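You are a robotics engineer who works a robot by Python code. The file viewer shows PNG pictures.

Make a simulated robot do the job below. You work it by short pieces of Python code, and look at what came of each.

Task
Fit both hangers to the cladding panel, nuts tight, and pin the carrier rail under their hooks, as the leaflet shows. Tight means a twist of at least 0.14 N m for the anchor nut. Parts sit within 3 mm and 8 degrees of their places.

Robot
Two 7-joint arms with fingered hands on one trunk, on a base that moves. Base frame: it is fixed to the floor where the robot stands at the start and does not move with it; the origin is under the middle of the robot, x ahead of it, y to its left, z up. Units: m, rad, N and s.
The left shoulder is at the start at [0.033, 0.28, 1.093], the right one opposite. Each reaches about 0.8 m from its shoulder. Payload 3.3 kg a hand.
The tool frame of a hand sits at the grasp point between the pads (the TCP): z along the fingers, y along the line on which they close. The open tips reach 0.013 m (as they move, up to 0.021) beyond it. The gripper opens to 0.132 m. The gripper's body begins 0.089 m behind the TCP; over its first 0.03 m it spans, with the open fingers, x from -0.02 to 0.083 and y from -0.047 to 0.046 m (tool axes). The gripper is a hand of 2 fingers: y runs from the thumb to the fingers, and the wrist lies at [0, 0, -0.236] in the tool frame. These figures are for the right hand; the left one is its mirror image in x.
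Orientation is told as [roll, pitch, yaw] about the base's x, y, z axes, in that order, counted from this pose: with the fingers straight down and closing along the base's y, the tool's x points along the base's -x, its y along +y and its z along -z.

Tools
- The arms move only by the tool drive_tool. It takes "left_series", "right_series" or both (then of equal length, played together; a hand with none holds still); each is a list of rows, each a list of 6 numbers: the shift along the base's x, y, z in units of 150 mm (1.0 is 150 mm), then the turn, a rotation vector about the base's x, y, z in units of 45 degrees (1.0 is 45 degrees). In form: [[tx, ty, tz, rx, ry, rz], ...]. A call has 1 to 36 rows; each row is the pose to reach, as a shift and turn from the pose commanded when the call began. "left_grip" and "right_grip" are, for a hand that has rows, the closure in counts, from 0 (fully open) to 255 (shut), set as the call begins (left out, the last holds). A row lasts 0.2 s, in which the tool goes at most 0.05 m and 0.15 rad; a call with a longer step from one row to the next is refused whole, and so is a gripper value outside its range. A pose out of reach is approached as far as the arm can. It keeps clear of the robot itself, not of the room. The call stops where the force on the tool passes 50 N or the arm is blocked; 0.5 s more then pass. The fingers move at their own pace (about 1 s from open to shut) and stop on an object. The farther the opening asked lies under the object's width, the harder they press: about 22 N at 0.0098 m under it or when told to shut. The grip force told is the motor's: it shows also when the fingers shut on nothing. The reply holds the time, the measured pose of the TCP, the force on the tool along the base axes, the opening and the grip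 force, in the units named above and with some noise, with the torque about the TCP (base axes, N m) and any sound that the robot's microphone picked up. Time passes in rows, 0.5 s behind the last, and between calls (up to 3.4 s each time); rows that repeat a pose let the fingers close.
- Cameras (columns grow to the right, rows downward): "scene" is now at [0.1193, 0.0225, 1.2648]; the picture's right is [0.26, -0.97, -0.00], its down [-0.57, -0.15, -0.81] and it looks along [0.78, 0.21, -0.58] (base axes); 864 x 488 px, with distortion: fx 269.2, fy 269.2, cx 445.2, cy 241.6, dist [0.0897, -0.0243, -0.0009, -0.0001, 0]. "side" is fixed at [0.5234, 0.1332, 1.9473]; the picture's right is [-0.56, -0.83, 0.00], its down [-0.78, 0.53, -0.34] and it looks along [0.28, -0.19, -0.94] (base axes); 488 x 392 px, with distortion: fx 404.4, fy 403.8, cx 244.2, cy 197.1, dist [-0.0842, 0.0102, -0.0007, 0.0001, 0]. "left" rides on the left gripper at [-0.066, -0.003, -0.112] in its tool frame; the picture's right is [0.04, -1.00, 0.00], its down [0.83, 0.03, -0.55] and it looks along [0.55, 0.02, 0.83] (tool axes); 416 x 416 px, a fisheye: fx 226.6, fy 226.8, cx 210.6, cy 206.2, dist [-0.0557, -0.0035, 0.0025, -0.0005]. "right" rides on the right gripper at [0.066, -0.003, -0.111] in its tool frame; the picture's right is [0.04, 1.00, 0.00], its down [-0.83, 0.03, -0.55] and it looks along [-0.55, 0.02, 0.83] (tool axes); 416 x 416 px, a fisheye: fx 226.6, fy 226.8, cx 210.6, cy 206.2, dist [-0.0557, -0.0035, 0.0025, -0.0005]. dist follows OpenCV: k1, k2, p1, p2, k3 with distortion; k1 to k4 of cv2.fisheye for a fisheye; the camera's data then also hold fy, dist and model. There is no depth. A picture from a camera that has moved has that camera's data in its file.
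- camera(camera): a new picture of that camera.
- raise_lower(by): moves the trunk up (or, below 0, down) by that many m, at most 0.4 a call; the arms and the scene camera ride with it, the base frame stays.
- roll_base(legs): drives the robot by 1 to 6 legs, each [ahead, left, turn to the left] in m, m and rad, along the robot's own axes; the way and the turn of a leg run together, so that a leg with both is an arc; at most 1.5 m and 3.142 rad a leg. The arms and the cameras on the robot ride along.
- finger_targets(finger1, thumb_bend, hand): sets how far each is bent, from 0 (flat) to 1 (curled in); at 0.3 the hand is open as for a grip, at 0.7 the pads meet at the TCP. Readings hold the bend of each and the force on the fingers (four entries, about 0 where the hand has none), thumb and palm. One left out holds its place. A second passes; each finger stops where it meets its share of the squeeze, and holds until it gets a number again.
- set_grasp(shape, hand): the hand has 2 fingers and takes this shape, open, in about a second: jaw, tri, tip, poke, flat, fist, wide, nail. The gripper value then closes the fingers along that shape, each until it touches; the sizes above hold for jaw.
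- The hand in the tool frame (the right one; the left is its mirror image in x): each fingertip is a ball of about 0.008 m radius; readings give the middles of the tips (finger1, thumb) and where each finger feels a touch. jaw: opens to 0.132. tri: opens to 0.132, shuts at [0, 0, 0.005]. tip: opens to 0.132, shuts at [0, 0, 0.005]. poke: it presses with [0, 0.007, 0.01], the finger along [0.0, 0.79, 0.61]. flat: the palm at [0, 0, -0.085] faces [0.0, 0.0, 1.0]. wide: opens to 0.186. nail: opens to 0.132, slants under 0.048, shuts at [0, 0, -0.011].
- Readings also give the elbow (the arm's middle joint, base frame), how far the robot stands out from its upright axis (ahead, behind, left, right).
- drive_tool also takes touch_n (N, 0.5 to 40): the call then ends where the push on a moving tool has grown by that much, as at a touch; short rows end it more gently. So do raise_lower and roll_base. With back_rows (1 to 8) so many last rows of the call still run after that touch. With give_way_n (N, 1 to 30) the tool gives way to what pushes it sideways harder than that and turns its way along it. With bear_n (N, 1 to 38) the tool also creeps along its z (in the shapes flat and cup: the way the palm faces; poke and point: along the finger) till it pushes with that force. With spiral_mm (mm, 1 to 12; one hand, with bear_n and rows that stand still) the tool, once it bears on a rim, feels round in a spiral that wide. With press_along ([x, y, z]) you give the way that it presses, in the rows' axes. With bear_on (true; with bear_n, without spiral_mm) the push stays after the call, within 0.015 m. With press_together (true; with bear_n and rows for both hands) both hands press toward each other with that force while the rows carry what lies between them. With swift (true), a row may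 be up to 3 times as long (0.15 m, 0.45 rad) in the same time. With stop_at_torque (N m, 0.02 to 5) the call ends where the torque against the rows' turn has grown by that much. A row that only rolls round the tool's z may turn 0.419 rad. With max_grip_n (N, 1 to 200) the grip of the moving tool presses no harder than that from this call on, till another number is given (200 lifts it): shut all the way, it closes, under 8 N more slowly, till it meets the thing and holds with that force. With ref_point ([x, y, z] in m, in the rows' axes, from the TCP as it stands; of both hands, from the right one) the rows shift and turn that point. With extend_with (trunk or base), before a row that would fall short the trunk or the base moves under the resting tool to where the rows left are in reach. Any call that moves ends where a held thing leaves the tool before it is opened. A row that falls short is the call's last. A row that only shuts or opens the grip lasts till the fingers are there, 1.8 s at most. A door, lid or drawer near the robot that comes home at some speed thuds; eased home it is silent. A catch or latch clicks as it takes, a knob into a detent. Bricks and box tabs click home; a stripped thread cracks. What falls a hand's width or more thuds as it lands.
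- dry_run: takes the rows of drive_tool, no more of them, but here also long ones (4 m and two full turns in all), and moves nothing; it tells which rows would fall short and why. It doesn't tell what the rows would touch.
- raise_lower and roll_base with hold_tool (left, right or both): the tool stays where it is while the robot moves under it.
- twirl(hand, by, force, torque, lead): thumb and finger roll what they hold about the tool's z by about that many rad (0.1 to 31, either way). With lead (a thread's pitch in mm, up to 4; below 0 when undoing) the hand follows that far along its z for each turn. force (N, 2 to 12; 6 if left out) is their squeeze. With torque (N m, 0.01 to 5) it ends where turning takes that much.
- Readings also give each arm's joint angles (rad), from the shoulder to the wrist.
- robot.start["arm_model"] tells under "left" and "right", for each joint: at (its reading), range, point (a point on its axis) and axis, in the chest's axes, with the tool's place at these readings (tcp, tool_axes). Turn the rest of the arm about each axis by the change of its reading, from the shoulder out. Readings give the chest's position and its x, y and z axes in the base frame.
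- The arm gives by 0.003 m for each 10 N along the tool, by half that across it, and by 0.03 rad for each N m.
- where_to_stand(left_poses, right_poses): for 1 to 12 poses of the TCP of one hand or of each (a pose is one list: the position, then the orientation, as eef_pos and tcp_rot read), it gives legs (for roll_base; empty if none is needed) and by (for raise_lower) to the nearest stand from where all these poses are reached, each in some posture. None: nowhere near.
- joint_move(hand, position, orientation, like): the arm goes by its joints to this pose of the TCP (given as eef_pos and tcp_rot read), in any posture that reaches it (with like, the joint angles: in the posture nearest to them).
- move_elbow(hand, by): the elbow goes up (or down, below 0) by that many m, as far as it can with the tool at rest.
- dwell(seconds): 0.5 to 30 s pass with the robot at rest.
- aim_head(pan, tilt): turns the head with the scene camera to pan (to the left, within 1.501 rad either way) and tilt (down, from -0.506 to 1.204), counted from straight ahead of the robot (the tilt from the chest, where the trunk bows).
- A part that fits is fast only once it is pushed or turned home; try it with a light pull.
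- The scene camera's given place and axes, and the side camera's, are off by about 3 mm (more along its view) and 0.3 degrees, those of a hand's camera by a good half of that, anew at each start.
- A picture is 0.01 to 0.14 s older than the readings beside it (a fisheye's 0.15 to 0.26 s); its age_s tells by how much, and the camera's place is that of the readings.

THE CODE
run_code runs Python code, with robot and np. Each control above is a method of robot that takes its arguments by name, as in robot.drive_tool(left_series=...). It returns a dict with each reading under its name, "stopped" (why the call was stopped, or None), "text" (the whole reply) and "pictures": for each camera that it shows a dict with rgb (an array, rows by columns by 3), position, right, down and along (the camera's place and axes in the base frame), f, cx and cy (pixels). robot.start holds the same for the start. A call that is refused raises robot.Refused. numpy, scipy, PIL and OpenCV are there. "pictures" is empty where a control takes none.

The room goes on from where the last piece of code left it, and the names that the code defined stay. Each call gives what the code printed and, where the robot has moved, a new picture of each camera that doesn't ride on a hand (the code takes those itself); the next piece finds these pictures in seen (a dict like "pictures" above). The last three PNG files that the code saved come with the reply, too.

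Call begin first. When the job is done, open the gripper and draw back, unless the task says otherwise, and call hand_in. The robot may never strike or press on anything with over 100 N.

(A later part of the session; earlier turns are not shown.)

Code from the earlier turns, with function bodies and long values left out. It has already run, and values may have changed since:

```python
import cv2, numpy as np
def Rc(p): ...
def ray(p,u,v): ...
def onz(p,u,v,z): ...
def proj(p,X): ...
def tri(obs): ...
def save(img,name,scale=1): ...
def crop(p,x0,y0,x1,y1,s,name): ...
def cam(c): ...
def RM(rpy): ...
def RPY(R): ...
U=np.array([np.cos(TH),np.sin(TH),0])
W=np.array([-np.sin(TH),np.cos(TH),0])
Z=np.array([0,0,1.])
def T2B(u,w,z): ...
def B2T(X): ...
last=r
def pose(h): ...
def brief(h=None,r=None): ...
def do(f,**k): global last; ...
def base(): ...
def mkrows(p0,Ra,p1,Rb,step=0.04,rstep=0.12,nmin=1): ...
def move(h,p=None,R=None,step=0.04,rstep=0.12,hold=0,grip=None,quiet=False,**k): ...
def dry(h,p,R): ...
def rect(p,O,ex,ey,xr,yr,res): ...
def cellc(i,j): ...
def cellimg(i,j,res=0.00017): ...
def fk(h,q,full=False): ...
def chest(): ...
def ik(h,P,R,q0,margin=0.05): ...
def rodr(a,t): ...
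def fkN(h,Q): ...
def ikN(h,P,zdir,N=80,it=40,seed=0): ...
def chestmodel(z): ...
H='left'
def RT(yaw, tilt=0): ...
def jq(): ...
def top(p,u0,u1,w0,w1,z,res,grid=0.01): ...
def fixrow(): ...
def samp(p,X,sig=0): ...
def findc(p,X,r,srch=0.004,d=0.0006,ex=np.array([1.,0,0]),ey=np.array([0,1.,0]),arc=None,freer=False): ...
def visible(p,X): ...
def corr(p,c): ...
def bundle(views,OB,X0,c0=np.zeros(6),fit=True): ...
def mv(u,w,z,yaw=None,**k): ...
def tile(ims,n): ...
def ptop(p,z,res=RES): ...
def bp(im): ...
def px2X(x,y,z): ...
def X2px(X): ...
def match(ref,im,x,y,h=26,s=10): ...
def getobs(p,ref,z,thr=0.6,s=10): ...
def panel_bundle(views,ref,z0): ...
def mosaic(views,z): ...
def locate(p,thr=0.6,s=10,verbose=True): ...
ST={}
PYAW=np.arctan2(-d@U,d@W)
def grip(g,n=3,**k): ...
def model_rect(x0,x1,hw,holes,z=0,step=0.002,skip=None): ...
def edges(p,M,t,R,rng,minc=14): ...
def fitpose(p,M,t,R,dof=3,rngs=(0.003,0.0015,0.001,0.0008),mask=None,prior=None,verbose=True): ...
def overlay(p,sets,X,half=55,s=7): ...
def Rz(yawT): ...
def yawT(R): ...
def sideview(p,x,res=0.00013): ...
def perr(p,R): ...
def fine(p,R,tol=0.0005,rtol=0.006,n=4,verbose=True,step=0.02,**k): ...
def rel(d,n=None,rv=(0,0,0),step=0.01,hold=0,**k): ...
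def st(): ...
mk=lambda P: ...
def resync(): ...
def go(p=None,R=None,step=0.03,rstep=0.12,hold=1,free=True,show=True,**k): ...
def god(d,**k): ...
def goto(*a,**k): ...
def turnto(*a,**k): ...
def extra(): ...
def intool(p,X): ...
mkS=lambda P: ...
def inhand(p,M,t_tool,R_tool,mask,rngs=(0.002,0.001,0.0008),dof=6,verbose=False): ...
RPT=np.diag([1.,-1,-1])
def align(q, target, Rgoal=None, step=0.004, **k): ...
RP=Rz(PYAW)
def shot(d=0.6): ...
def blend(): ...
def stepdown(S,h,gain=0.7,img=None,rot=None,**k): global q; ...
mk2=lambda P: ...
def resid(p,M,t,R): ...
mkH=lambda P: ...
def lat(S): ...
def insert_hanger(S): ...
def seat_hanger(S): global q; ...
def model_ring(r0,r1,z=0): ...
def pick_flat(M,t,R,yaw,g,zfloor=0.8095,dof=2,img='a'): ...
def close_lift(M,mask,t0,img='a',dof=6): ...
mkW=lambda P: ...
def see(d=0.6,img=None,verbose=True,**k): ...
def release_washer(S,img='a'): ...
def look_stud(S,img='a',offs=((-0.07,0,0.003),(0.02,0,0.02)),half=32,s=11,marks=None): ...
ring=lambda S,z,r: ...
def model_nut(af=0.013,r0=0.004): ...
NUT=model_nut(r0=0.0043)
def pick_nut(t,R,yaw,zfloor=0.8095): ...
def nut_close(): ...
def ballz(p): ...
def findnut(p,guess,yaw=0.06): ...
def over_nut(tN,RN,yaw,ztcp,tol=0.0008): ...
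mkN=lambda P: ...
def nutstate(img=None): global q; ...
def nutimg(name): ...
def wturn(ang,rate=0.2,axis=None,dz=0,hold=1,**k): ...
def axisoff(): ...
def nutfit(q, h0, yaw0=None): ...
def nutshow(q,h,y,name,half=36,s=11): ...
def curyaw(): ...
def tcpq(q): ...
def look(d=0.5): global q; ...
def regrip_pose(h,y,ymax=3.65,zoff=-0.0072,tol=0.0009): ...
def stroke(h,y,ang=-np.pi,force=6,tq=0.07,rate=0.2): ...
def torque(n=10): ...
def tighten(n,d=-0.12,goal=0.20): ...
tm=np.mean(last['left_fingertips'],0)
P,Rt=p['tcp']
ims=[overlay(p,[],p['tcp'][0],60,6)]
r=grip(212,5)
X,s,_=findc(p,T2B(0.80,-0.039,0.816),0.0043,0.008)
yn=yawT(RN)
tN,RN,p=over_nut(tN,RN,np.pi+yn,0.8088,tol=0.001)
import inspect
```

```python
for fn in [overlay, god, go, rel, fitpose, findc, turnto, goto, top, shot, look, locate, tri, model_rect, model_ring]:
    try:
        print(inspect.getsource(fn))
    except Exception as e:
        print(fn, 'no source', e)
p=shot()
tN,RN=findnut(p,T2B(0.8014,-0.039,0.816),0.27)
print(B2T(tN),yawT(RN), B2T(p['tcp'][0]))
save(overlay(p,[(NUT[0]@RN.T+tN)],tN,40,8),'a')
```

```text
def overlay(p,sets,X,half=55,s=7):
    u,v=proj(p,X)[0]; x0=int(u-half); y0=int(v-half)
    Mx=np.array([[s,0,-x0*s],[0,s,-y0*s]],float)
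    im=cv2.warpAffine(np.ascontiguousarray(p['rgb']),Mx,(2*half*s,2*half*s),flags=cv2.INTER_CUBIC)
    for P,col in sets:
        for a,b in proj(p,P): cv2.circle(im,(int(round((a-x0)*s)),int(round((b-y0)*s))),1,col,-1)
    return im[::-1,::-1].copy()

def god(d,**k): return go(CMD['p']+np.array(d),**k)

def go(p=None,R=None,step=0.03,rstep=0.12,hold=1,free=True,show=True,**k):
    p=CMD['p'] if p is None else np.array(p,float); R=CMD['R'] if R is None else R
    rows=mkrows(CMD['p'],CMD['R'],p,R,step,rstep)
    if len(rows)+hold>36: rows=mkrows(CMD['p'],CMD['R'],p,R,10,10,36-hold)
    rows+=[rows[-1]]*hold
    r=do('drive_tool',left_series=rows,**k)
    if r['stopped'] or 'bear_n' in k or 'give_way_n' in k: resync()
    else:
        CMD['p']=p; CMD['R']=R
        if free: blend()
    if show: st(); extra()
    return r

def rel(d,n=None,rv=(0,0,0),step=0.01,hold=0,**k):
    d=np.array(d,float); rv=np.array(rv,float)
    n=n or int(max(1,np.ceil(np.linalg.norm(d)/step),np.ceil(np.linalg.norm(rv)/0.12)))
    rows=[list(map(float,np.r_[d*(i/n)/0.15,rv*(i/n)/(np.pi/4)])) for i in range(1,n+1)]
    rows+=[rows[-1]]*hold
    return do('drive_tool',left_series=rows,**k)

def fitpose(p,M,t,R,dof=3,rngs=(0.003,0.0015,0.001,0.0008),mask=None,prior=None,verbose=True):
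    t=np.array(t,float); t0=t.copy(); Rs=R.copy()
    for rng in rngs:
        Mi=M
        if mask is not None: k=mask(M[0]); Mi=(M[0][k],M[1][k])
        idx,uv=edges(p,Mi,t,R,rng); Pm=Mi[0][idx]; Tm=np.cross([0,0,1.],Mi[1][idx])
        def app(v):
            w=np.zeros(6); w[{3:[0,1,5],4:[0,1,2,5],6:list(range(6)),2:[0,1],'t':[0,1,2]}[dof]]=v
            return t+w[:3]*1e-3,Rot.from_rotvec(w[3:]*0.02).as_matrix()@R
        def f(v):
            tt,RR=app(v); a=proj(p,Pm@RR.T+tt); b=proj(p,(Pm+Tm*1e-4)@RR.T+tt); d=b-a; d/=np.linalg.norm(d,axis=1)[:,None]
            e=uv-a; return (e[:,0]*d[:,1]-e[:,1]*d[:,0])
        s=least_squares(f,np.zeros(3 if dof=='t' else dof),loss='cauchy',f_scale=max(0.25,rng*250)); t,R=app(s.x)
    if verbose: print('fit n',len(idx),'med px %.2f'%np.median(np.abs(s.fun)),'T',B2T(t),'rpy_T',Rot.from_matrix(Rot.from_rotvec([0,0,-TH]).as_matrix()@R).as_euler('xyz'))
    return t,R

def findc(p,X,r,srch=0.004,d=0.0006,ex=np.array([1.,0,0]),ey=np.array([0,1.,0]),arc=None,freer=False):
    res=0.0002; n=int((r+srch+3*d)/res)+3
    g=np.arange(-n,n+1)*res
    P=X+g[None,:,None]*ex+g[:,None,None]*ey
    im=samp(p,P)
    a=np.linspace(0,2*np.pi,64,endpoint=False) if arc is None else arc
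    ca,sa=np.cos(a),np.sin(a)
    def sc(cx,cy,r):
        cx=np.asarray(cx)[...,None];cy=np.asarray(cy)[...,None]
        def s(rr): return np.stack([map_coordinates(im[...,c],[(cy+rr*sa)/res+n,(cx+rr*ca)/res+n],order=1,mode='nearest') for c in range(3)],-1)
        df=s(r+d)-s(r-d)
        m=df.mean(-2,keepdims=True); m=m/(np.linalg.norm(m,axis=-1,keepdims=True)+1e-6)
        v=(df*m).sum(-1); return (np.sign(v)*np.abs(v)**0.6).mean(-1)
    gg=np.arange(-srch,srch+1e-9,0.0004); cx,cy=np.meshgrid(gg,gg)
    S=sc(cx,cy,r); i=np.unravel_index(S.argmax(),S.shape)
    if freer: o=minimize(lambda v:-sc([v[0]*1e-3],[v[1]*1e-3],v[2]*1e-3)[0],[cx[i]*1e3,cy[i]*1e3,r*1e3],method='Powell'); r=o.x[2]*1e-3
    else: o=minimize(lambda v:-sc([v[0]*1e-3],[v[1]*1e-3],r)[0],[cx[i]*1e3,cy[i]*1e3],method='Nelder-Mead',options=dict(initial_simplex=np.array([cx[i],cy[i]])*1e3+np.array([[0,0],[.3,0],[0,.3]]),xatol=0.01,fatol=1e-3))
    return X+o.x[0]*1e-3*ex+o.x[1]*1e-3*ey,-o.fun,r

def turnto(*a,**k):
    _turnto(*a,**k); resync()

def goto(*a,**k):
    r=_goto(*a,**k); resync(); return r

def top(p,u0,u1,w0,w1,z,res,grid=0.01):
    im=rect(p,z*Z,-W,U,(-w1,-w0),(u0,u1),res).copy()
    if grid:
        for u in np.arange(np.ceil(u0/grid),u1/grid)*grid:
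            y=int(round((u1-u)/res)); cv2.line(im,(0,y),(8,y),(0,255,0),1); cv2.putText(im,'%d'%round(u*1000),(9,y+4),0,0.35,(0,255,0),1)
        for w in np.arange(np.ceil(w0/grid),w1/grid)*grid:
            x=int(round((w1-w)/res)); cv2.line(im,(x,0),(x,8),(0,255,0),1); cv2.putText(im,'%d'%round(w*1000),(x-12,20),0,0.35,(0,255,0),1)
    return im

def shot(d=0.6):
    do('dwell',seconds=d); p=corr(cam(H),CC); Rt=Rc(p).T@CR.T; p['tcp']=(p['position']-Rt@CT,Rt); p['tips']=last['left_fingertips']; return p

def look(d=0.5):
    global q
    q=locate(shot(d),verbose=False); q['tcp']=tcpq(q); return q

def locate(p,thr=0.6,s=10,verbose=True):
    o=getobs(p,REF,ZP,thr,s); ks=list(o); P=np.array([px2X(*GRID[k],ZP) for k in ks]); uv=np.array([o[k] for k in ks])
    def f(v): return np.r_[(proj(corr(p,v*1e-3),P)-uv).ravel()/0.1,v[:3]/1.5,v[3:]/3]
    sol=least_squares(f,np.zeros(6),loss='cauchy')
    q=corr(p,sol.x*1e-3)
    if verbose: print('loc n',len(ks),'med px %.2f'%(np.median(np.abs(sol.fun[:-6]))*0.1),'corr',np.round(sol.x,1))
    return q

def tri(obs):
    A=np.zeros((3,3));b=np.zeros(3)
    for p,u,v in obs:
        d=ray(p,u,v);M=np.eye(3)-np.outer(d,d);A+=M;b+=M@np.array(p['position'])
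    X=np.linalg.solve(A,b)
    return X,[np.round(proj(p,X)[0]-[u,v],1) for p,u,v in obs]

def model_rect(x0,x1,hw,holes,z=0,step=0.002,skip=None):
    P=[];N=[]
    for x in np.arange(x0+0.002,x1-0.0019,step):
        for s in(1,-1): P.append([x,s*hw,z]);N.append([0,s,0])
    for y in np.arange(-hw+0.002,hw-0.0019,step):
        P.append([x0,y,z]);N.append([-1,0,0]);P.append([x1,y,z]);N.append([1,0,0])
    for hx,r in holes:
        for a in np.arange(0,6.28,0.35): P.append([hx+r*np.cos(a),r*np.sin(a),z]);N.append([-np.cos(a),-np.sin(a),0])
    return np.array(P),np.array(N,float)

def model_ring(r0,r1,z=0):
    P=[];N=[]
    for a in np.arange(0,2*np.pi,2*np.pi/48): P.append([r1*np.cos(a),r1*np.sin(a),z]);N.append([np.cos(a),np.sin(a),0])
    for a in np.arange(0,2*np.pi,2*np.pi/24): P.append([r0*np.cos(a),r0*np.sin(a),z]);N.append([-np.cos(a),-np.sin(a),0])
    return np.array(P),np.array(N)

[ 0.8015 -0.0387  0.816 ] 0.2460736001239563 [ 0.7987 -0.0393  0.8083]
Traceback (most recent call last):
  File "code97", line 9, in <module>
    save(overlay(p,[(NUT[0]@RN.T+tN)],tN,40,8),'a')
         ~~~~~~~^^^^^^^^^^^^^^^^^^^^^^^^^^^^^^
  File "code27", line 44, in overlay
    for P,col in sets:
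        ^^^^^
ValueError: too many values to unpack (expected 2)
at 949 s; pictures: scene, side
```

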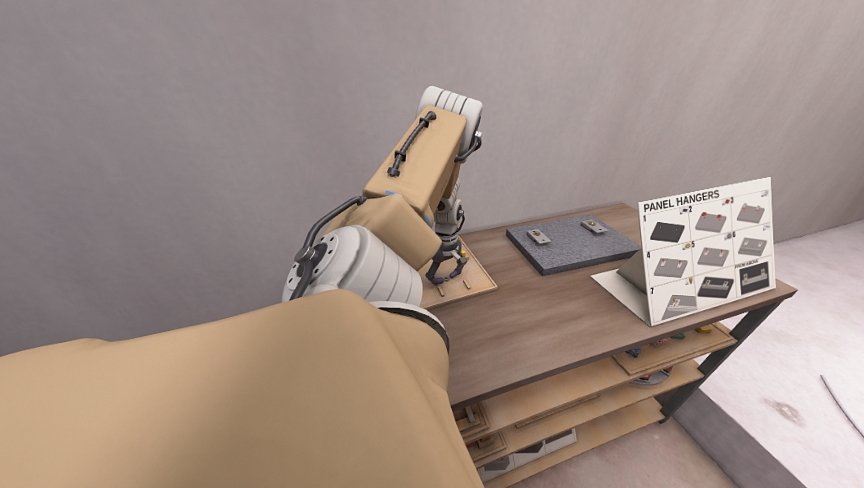

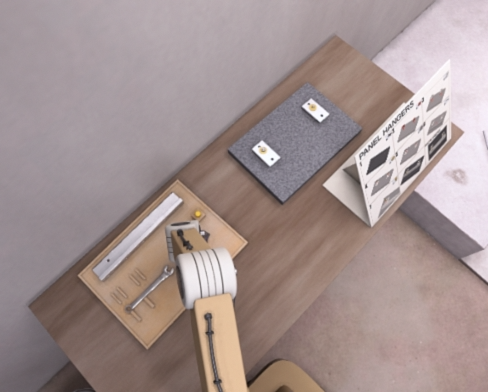

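```python
for i in range(4):
    ym=np.mean([x[1] for x in last['left_fingertips']])
    e=tN-(p['tcp'][0]+p['tcp'][1][:,1]*ym); dz=0.8088-p['tcp'][0][2]; print('off',B2T(e)[:2]*1e3,'dz',round(dz*1e3,1))
    if i>0 and np.linalg.norm(e[:2])<0.0007 and abs(dz)<0.0007: break
    god(np.r_[e[:2]*0.85,dz*0.8],step=0.003,show=False)
    p=shot(); tN,RN=findnut(p,T2B(0.8014,-0.039,0.816),0.25); print(B2T(tN),yawT(RN))
st(); print(last['left_fingertips'])
save(overlay(p,[(NUT[0]@RN.T+tN,(0,255,0))],tN,45,8),'a')
```

```text
off [3.0174 0.0427] dz 0.5
[ 0.8012 -0.0393  0.816 ] 0.21291671053278804
off [ 1.0316 -0.063 ] dz 0.1
[ 0.8012 -0.0393  0.816 ] 0.2131369183879328
off [ 0.607  -0.4198] dz 0.1
[ 0.8019 -0.0394  0.816 ] 0.2209928168879851
off [-0.2592  0.6458] dz -1.1
[ 0.8013 -0.0389  0.816 ] 0.22490982740254495
t 954.0 T [ 0.8009 -0.0395  0.808 ] rpy [-0.001, 0.003, -2.679] F [ 0.2746 -0.1568 -0.6   ] M [-0.0255  0.0255 -0.03  ] w 0.0226 g 0.1 ff [0.0, 0.0, 0.0, 0.0, 0.1, 0.1] stop None
[[-0.0006, 0.019, -0.0112], [-0.0011, -0.02, -0.0111]]
at 954 s; pictures: scene, side, a.png
```

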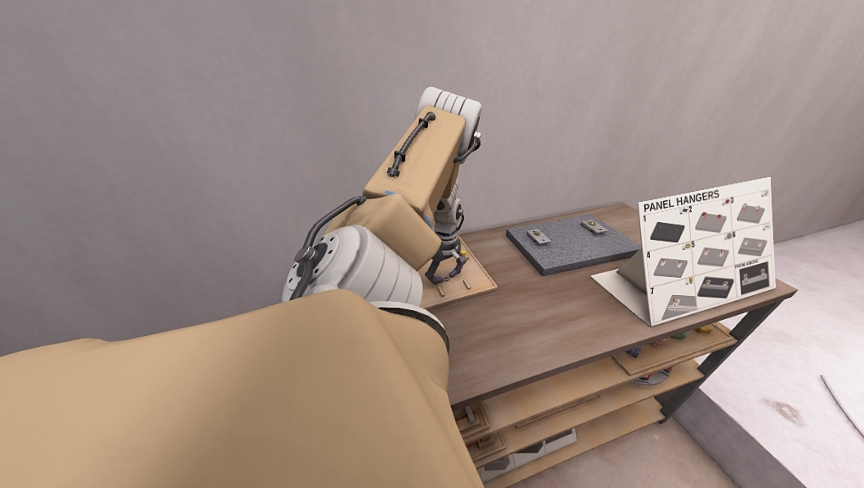

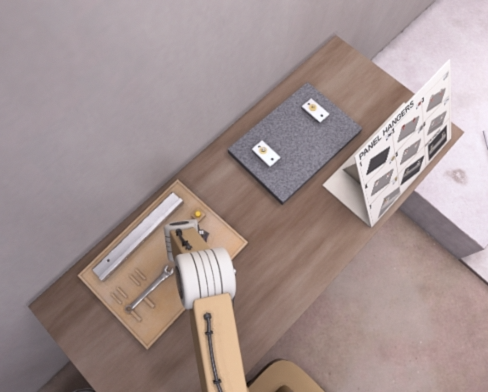

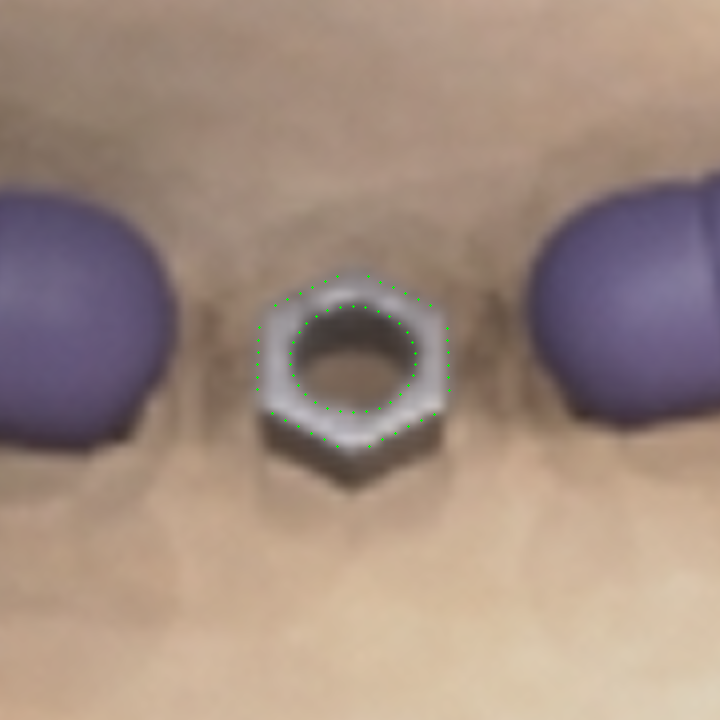

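```python
print(B2T(p['tcp'][0]))
ims=[]
god(0*Z,hold=8,left_grip=255,max_grip_n=5)
p=shot(); ims.append(overlay(p,[],p['tcp'][0]+0.007*Z,45,5)); print(B2T(p['tcp'][0]))
if last['left_width']>0.006:
    for i in range(3):
        god(0.002*Z,step=0.002)
    p=shot(); ims.append(overlay(p,[],p['tcp'][0]+0.007*Z,45,5)); print(B2T(p['tcp'][0]))
save(np.hstack(ims),'a')
```

```text
[ 0.8019 -0.039   0.8081]
t 956.5 T [ 0.8016 -0.039   0.809 ] rpy [-0.001, 0.003, -2.679] F [-0.6082  0.5293  2.9   ] M [-0.0235  0.0353  0.02  ] w 0.0081 g 5.1 ff [4.4, 0.1, 0.0, 0.0, 4.6, 0.1] stop None
[ 0.8009 -0.0393  0.8099]
t 957.8 T [ 0.8018 -0.0389  0.8093] rpy [-0.001, 0.003, -2.679] F [-0.4114 -1.0396  1.1   ] M [ 0.0078 -0.0118 -0.01  ] w 0.0075 g 4.8 ff [4.1, 0.1, 0.0, 0.0, 3.9, 0.0] stop None
t 958.5 T [ 0.8023 -0.0394  0.8108] rpy [-0.001, 0.003, -2.679] F [ 0.608  -0.0194  0.1   ] M [-0.0372 -0.0334 -0.01  ] w 0.0074 g 5.3 ff [3.5, 0.1, 0.0, 0.1, 3.6, 0.1] stop None
t 959.3 T [ 0.8019 -0.0385  0.8136] rpy [-0.001, 0.003, -2.679] F [ 0.1372  0.1766 -1.6   ] M [ 0.0078 -0.0118  0.01  ] w 0.0074 g 5.1 ff [3.5, 0.0, 0.0, 0.0, 3.7, 0.0] stop None
[ 0.8011 -0.0394  0.8141]
at 960 s; pictures: scene, side, a.png
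```

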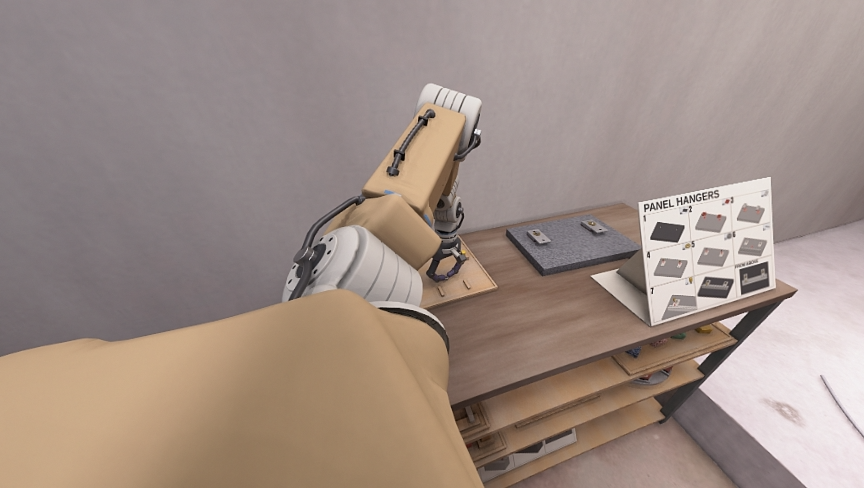

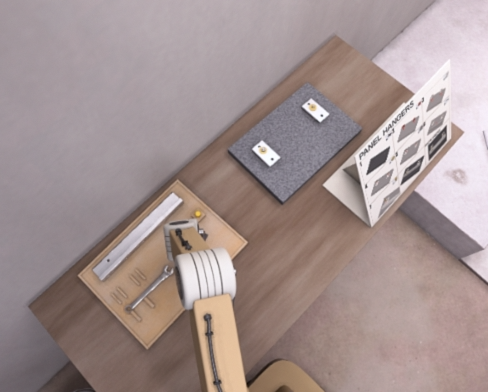

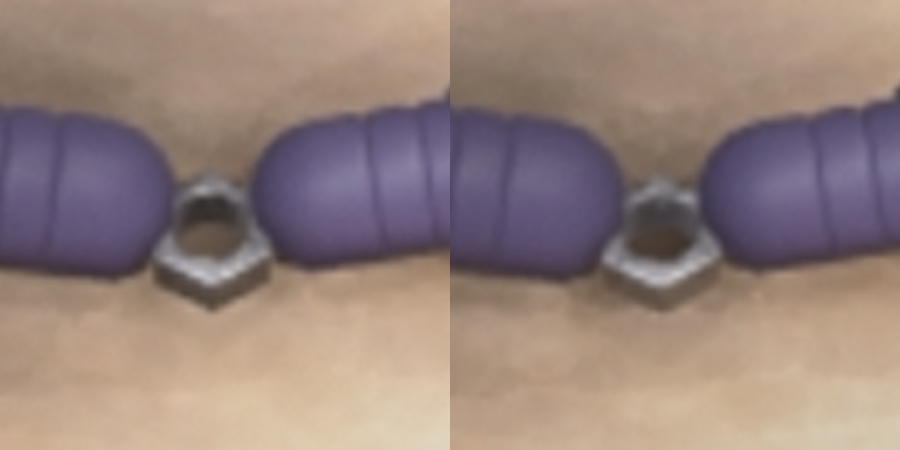

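```python
print(RPT)
ims=[]
for i in range(2):
    p=shot(1.0)
    tt,Rtl,t,R=inhand(p,NUT,np.array([0.001,-0.001,-0.0068]),RPT,mkN,(0.0015,0.001,0.0008),dof=2)
    print(tt*1e3,last['left_width'],last['left_finger forces'])
    ims.append(overlay(p,[(NUT[0]@R.T+t,(0,255,0))],t,28,9))
save(np.hstack(ims),'a')
```

```text
[[ 1.  0.  0.]
 [ 0. -1.  0.]
 [ 0.  0. -1.]]
[ 1.5482 -0.9222 -6.7978] 0.0074 [3.6, 0.0, 0.0, 0.0, 3.6, 0.1]
[ 1.3994 -0.8099 -6.7981] 0.0074 [3.5, 0.0, 0.0, 0.1, 3.6, 0.0]
at 962 s; pictures: scene, side, a.png
```

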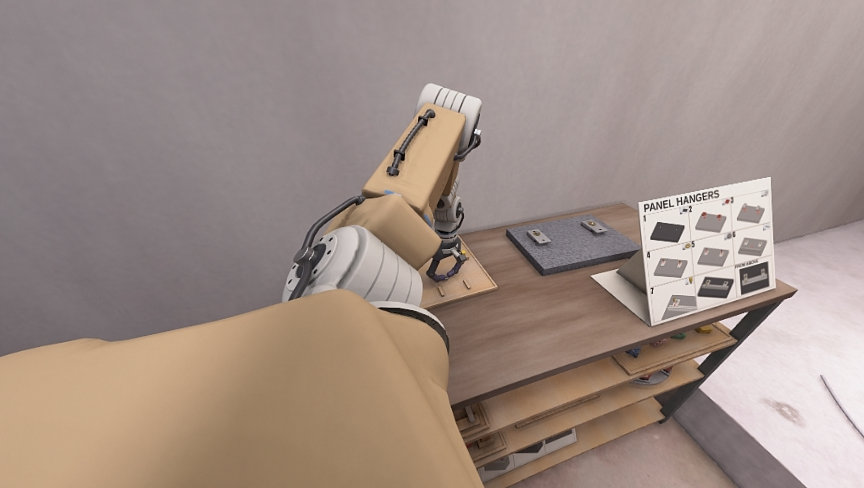

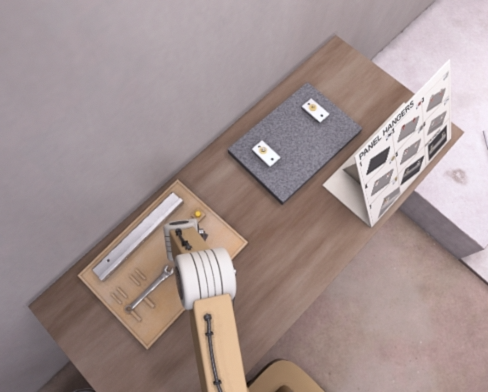

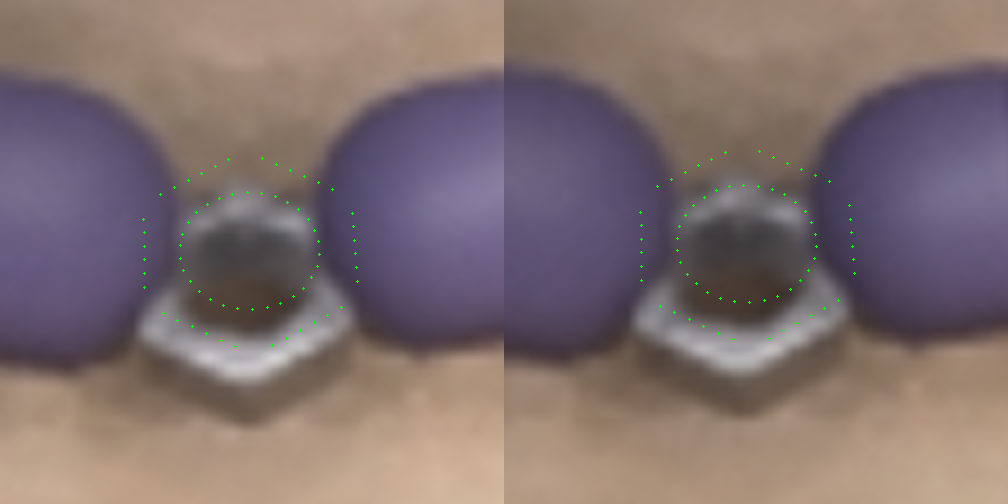

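```python
ims=[]
for z0 in (-0.0068,-0.0058,-0.005):
    x0=-0.0008+(z0+0.0068)*0.63
    tt,Rtl,t,R=inhand(p,NUT,np.array([x0,-0.001,z0]),RPT,mkN,(0.001,0.0008,0.0008),dof=2)
    print(tt*1e3)
    ims.append(overlay(p,[(NUT[0]@R.T+t,(0,255,0)),(NUT[0][:36]@R.T+t-0.0065*Z,(255,0,0))],t,24,9))
save(np.hstack(ims),'a')
print(last['left_fingertips'])
```

```text
[-0.6479 -1.4857 -6.7993]
[-0.066  -1.4648 -5.7995]
[ 0.3903 -1.4325 -4.9997]
[[0.0004, 0.0112, -0.0108], [0.0005, -0.0133, -0.0123]]
at 962 s; pictures: a.png
```

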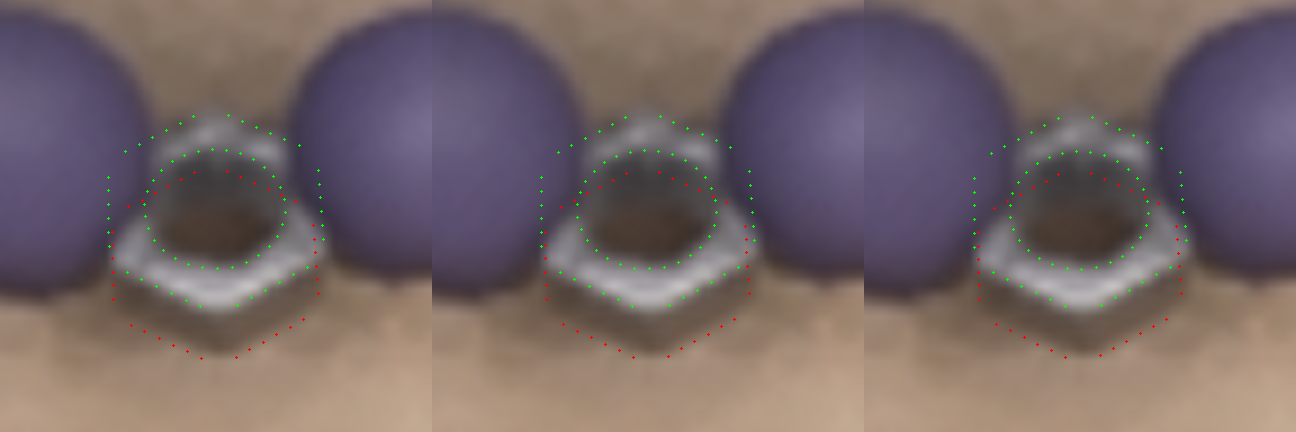

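```python
tt,Rtl,t,R=inhand(p,NUT,np.array([-0.0002,-0.0014,-0.006]),RPT,mkN,(0.001,0.0008,0.0008),dof=2); print(tt*1e3)
god(0.02*Z,step=0.004)
go(T2B(0.83,-0.04,0.874),R=RT(np.pi+PYAW),step=0.008,rstep=0.05)
p=shot(); t2=inhand(p,NUT,tt,RPT,mkN,(0.001,0.0008,0.0008),dof=2); print(t2[0]*1e3)
save(overlay(p,[(NUT[0]@t2[3].T+t2[2],(0,255,0))],t2[2],30,9),'a')
jq()
```

```text
[-0.1819 -1.4682 -5.9994]
t 963.5 T [ 0.8011 -0.0401  0.8342] rpy [-0.001, 0.003, -2.679] F [ 0.608  -0.0194  0.2   ] M [ 0.0059  0.0294 -0.02  ] w 0.0074 g 4.6 ff [3.5, 0.0, 0.1, 0.0, 3.6, 0.0] stop None
t 965.5 T [ 0.8297 -0.0423  0.8716] rpy [-0.007, -0.003, -2.974] F [ 0.1374 -0.3333 -0.4   ] M [ 0.0157 -0.0235 -0.01  ] w 0.0074 g 4.9 ff [3.5, 0.0, 0.0, 0.1, 3.5, 0.1] stop None
[-0.0733 -1.2675 -6.002 ]
q [2.309, 0.775, 2.232, 1.419, 0.4, 0.63, 2.265] elbowT [0.649  0.0196 1.3006] chestz 1.1865
at 966 s; pictures: scene, side, a.png
```

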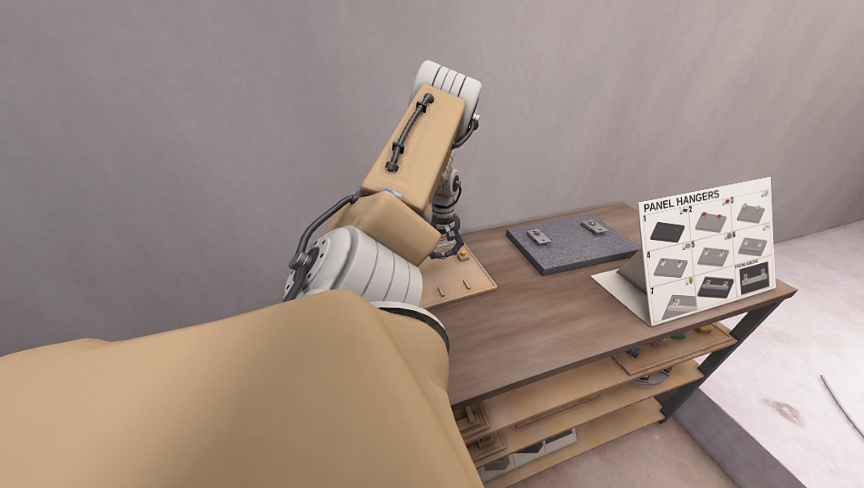

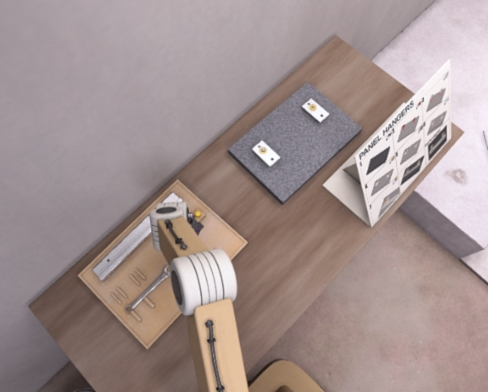

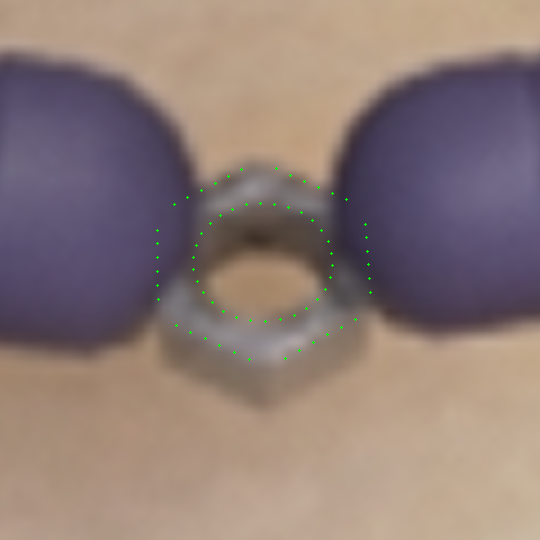

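```python
god(0.003*Z,step=0.003,show=False)
goto(0.16,-0.12,-np.pi/2); st()
goto(0.165,-0.41,-np.pi/2); st(); jq()
S=ST['sR']
HELD={'M':NUT,'t':t2[0],'R':t2[1],'mask':mkN,'dof':2,'rngs':(0.001,0.0008)}
q=see(img='a')
```

```text
base T [ 0.1559 -0.1171] -1.573 None
t 969.6 T [ 0.8386 -0.3543  0.8762] rpy [-0.004, -0.003, -2.974] F [ 0.2551 -0.2549  0.2   ] M [-0.0078  0.0118 -0.02  ] w 0.0074 g 5.1 ff [3.5, 0.0, 0.1, 0.0, 3.6, 0.0] stop None
base T [ 0.168  -0.4055] -1.5690000000000002 None
t 972.6 T [ 0.8498 -0.6416  0.8748] rpy [-0.006, -0.004, -2.97] F [ 0.0004 -1.0198 -0.8   ] M [ 0.0196 -0.0039 -0.01  ] w 0.0074 g 5.4 ff [3.6, 0.1, 0.0, 0.1, 3.6, 0.0] stop None
q [2.318, 0.773, 2.225, 1.415, 0.401, 0.641, 2.265] elbowT [ 0.6672 -0.5824  1.3007] chestz 1.1869
part T [ 0.8503 -0.6391  0.881 ] rpy [0.006 0.002 0.006] in tool [-0.  -1.4 -6. ] reg shift [ 1.5 -0.   0.3] Fz 0.0
at 973 s; pictures: scene, side, a.png
```

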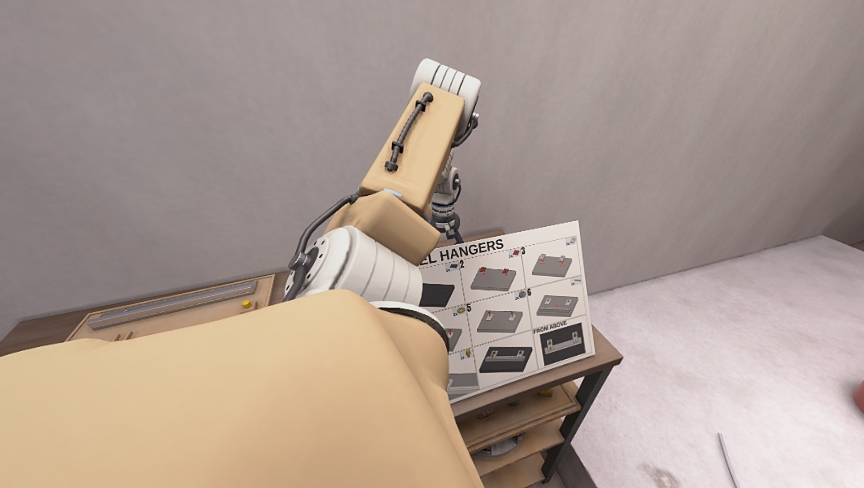

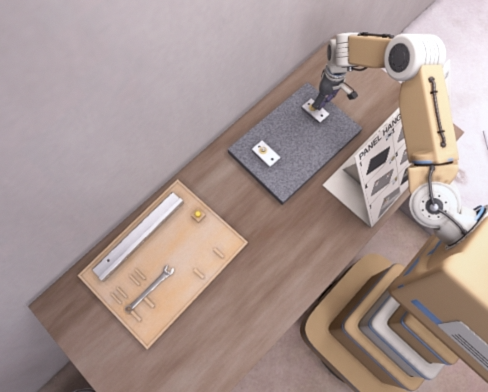

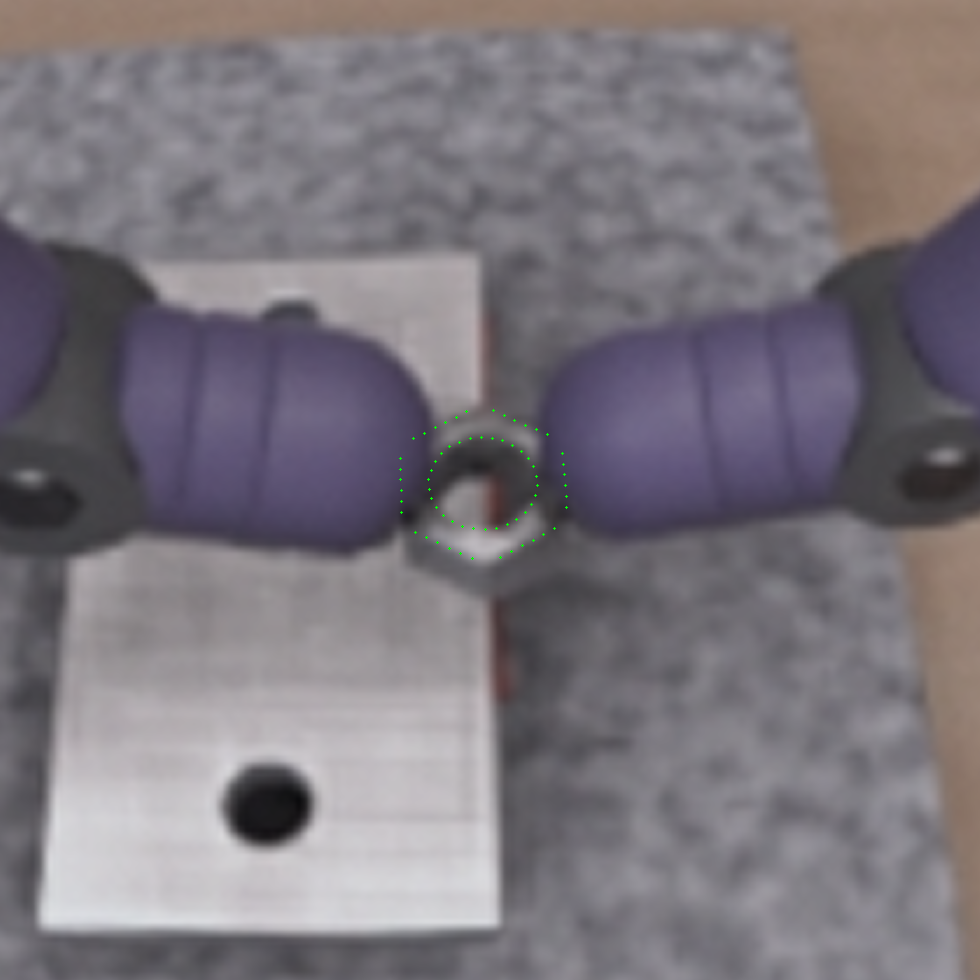

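```python
e=S+0.018*Z-q['t']; god(e,step=0.006,show=False)
q=see()
stepdown(S,0.012,gain=1,rot=RP)
stepdown(S,0.0095,gain=0.9,rot=RP)
for i in range(4):
    if lat(S)<0.0005: break
    stepdown(S,0.0092,gain=0.7)
nutstate('a')
```

```text
part T [ 0.8765 -0.6211  0.8741] rpy [0.007 0.003 0.006] in tool [-0.1 -1.4 -6. ] reg shift [ 0.6  0.3 -0.2] Fz 0.0
err [ 0.3  1.9 12.4] rpy [0.006 0.002 0.006] in tool [ 0.  -1.4 -6. ] F [-0.7 -0.2  0.4] ff 3.5 3.6 None
err [0.4 0.5 8.9] rpy [-0.004 -0.003 -0.003] in tool [-0.1 -1.4 -6. ] F [-0.4 -0.  -0.7] ff 3.4 3.6 None
err [-0.3 -0.2  9.1] rpy [-0.004 -0.003 -0.004] in tool [-0.  -1.3 -6. ] F [ 0.1 -0.  -0.5] ff 3.4 3.6 None
nut-S [-0.4 -0.1  9. ] tcp-S [-0.4 -1.5  3. ] in tool [-0.1 -1.3 -6. ] F [-0.2 -1.1 -0.9] Mz 0.01 w 0.0074 ff 3.6 3.6 q7 2.218
at 980 s; pictures: scene, side, a.png
```

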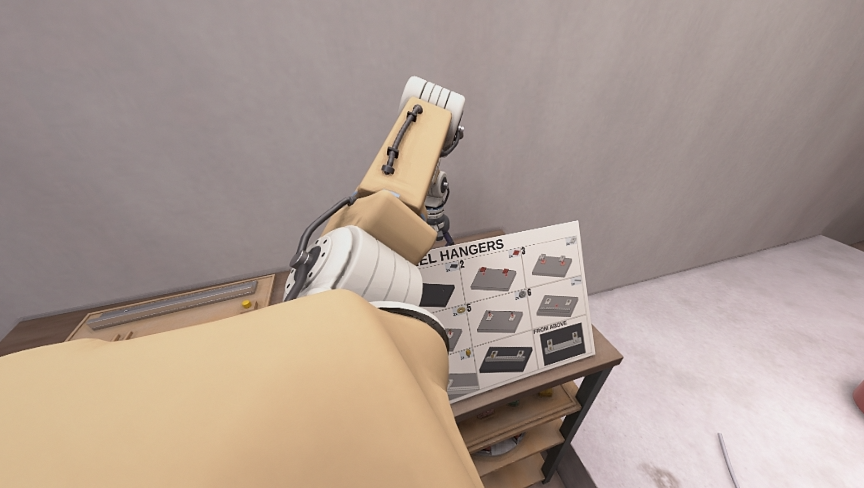

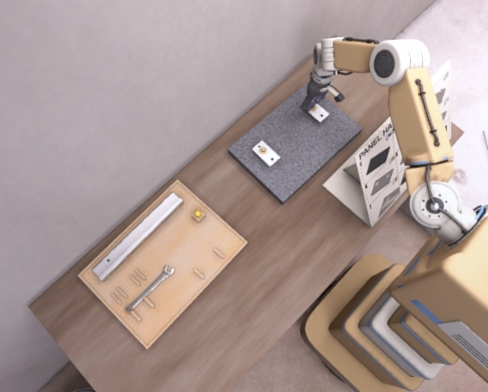

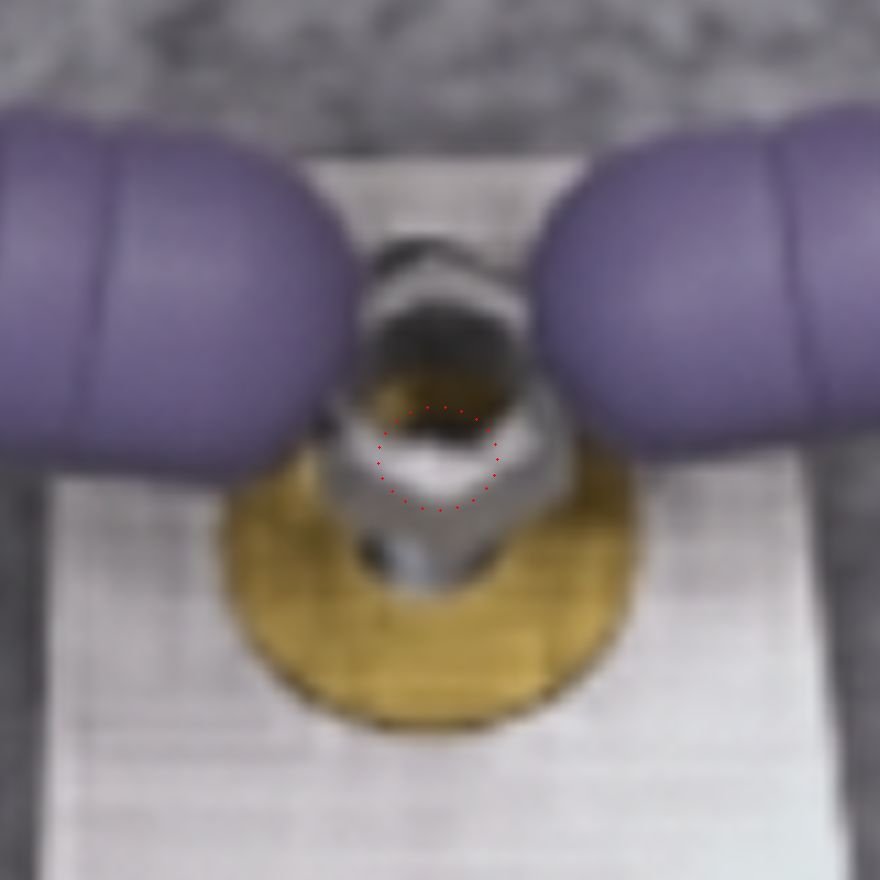

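```python
stepdown(S,0.0055,gain=.6,touch_n=2)
god(0*Z,hold=6,bear_n=2)
nutstate('a')
```

```text
err [-0.5  0.5  6. ] rpy [-0.004 -0.003 -0.003] in tool [-0.1 -1.4 -6. ] F [0.1 0.9 0.2] ff 3.5 3.6 None
t 983.3 T [ 0.8748 -0.6212  0.8534] rpy [0.002, 0.003, -2.979] F [2.7452 0.9817 1.6   ] M [ 0.    0.   -0.04] w 0.0067 g 5.0 ff [4.5, 0.1, 0.0, 0.0, 5.4, 0.1] stop None
nut-S [-0.3  0.1  3.5] tcp-S [-0.4 -1.1 -2.5] in tool [ 0.1 -1.2 -6. ] F [2.7 0.8 1.8] Mz 0.0 w 0.0067 ff 4.4 5.3 q7 2.217
at 984 s; pictures: scene, side, a.png
```

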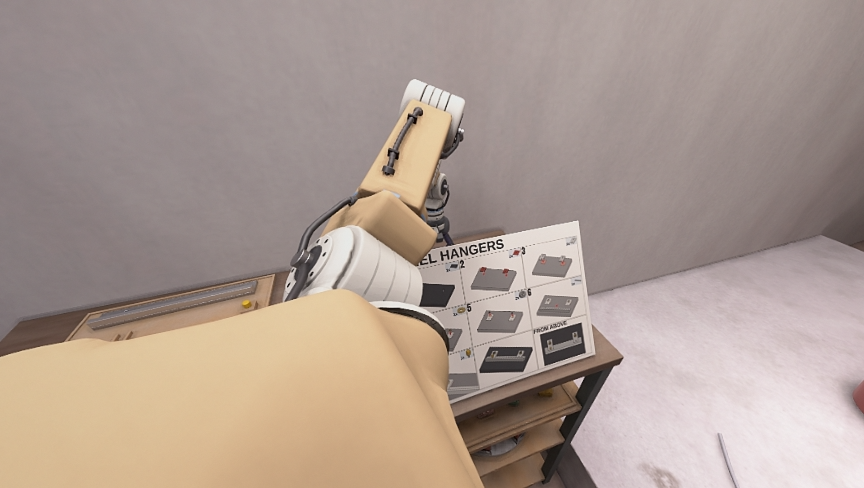

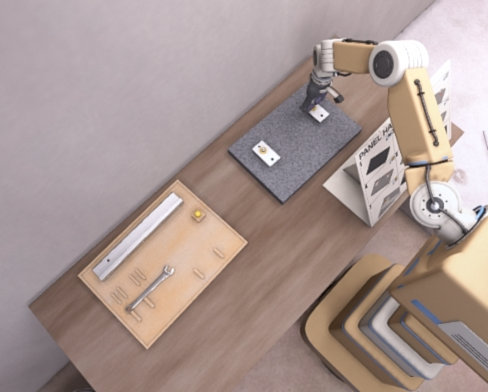

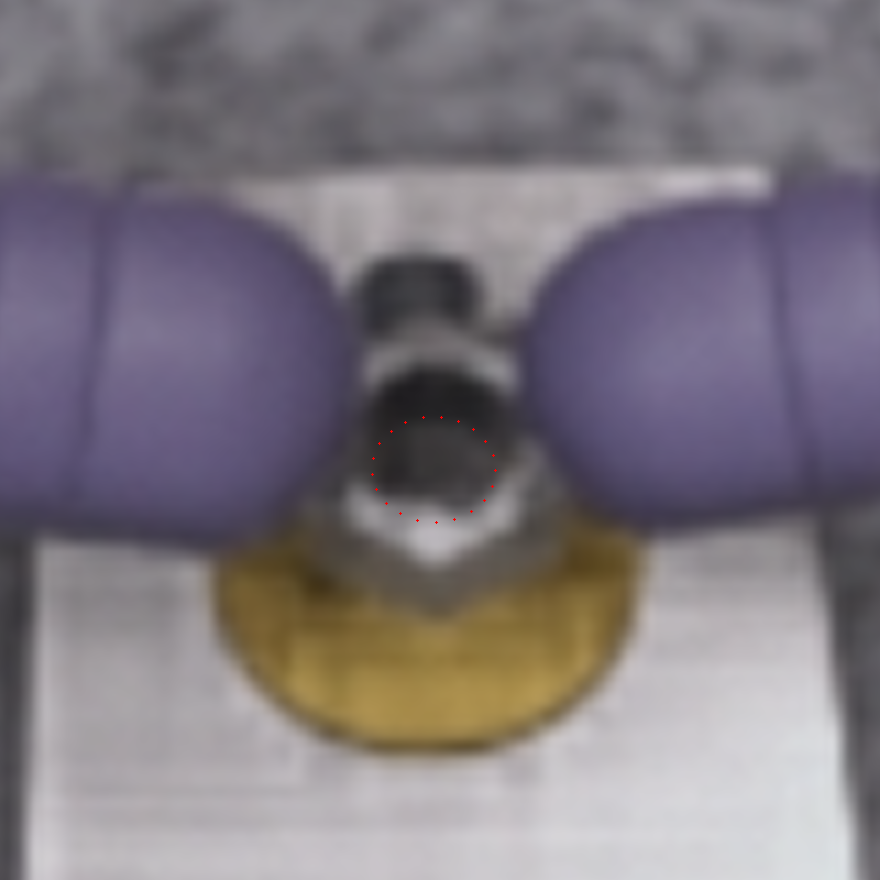

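```python
rel(0.0005*U+0.0001*W,hold=1); resync(); nutstate()
wturn(-1.0,0.14,axis=axisoff(),bear_n=2); nutstate()
wturn(-1.1,0.14,axis=axisoff(),bear_n=2); nutstate('a'); jq()
```

```text
nut-S [-0.2  0.1  3.4] tcp-S [-0.3 -1.1 -2.6] in tool [ 0.1 -1.2 -6. ] F [-1.5  0.1  2.8] Mz -0.02 w 0.0067 ff 4.9 5.0 q7 2.217
t 986.9 T [ 0.876  -0.6206  0.8535] rpy [0.003, -0.002, 2.305] F [ 0.863  -0.2742  2.7   ] M [-0.0098  0.002   0.08  ] w 0.0066 g 4.7 ff [5.8, 0.0, 0.1, 0.1, 4.9, 0.0] stop None
nut-S [-0.4  0.1  3.3] tcp-S [-0.7 -0.2 -2.7] in tool [-0.1 -0.4 -6. ] F [-2.  -0.7  3.3] Mz 0.02 w 0.0067 ff 6.5 3.9 q7 1.442
t 989.4 T [ 0.8754 -0.6179  0.8545] rpy [0.006, 0.006, 1.203] F [-1.9417  0.4895  3.    ] M [ 0.0078 -0.0118 -0.03  ] w 0.0054 g 5.4 ff [6.4, 0.0, 0.0, 0.0, 4.7, 0.0] stop None
nut-S [0.  0.2 3.5] tcp-S [-0.7  0.7 -2.5] in tool [ 0.  -0.8 -6. ] F [-1.9  0.4  2.3] Mz -0.02 w 0.0054 ff 6.3 4.5 q7 0.567
q [1.894, 0.812, 1.97, 1.127, 1.087, 0.436, 0.567] elbowT [ 0.6762 -0.6013  1.2295] chestz 1.1865
at 990 s; pictures: scene, side, a.png
```

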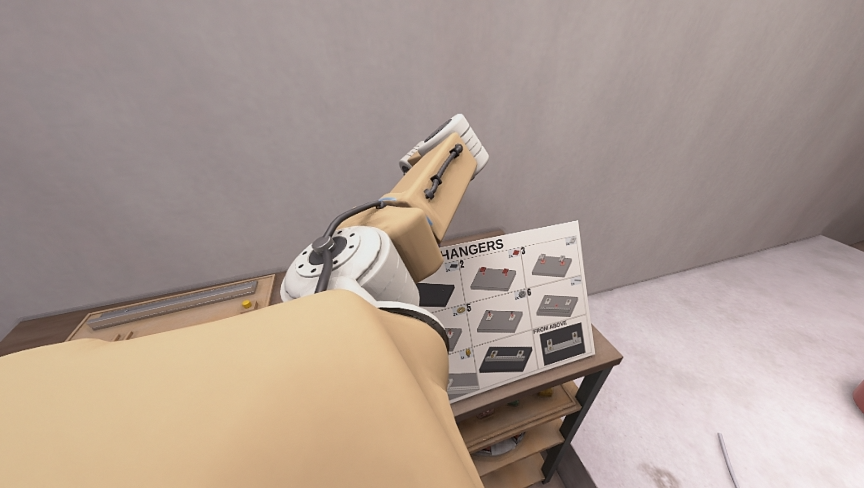

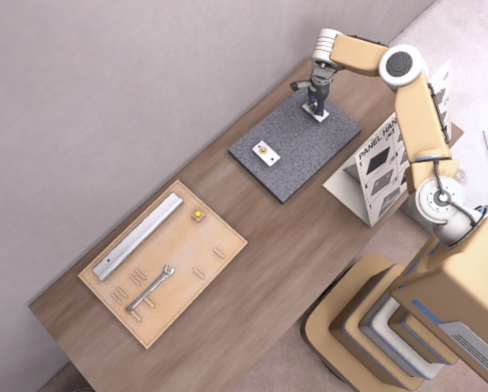

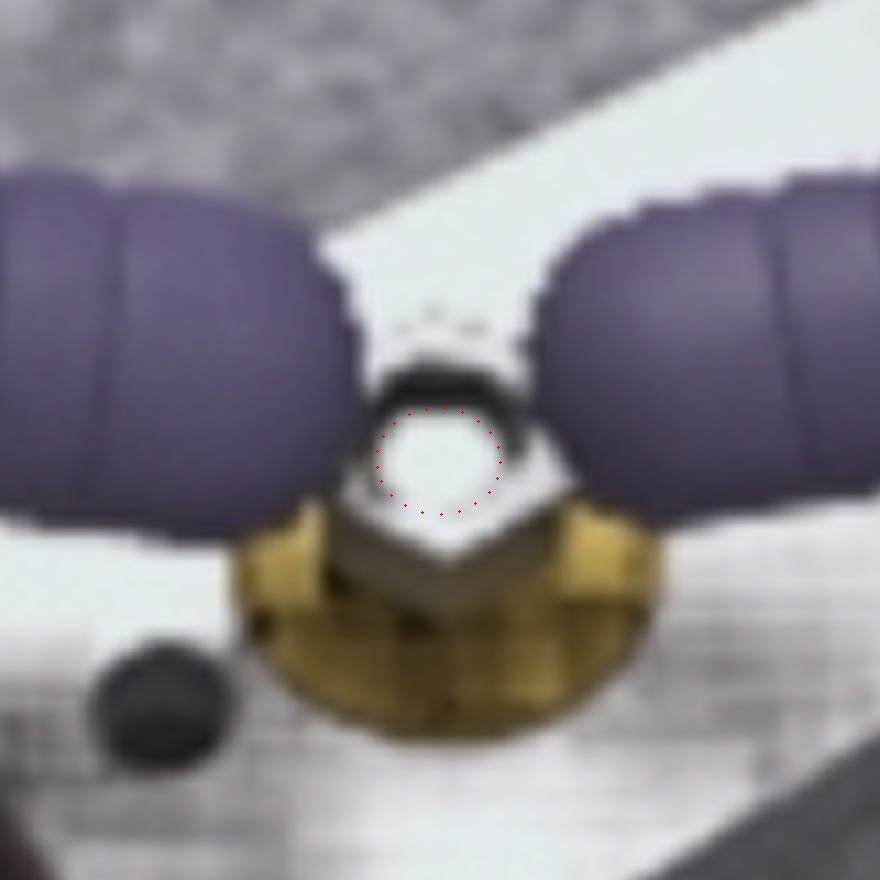

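```python
wturn(-1.3,0.14,axis=axisoff(),bear_n=2); nutstate('a'); jq()
```

```text
t 992.3 T [ 0.8764 -0.6183  0.8544] rpy [0.008, 0.005, -0.096] F [-1.5497  0.9211  2.5   ] M [-0.0137 -0.0177  0.02  ] w 0.0052 g 4.5 ff [5.8, 0.1, 0.1, 0.0, 5.5, 0.0] stop None
nut-S [ 0.2 -0.5  3.2] tcp-S [ 0.8  1.  -2.8] in tool [ 0.2 -1.5 -6. ] F [-1.5  1.7  2.5] Mz 0.03 w 0.0052 ff 6.0 5.2 q7 -0.51
q [1.677, 0.798, 1.792, 0.972, 1.37, 0.208, -0.51] elbowT [ 0.6749 -0.6142  1.1974] chestz 1.1865
at 993 s; pictures: scene, side, a.png
```

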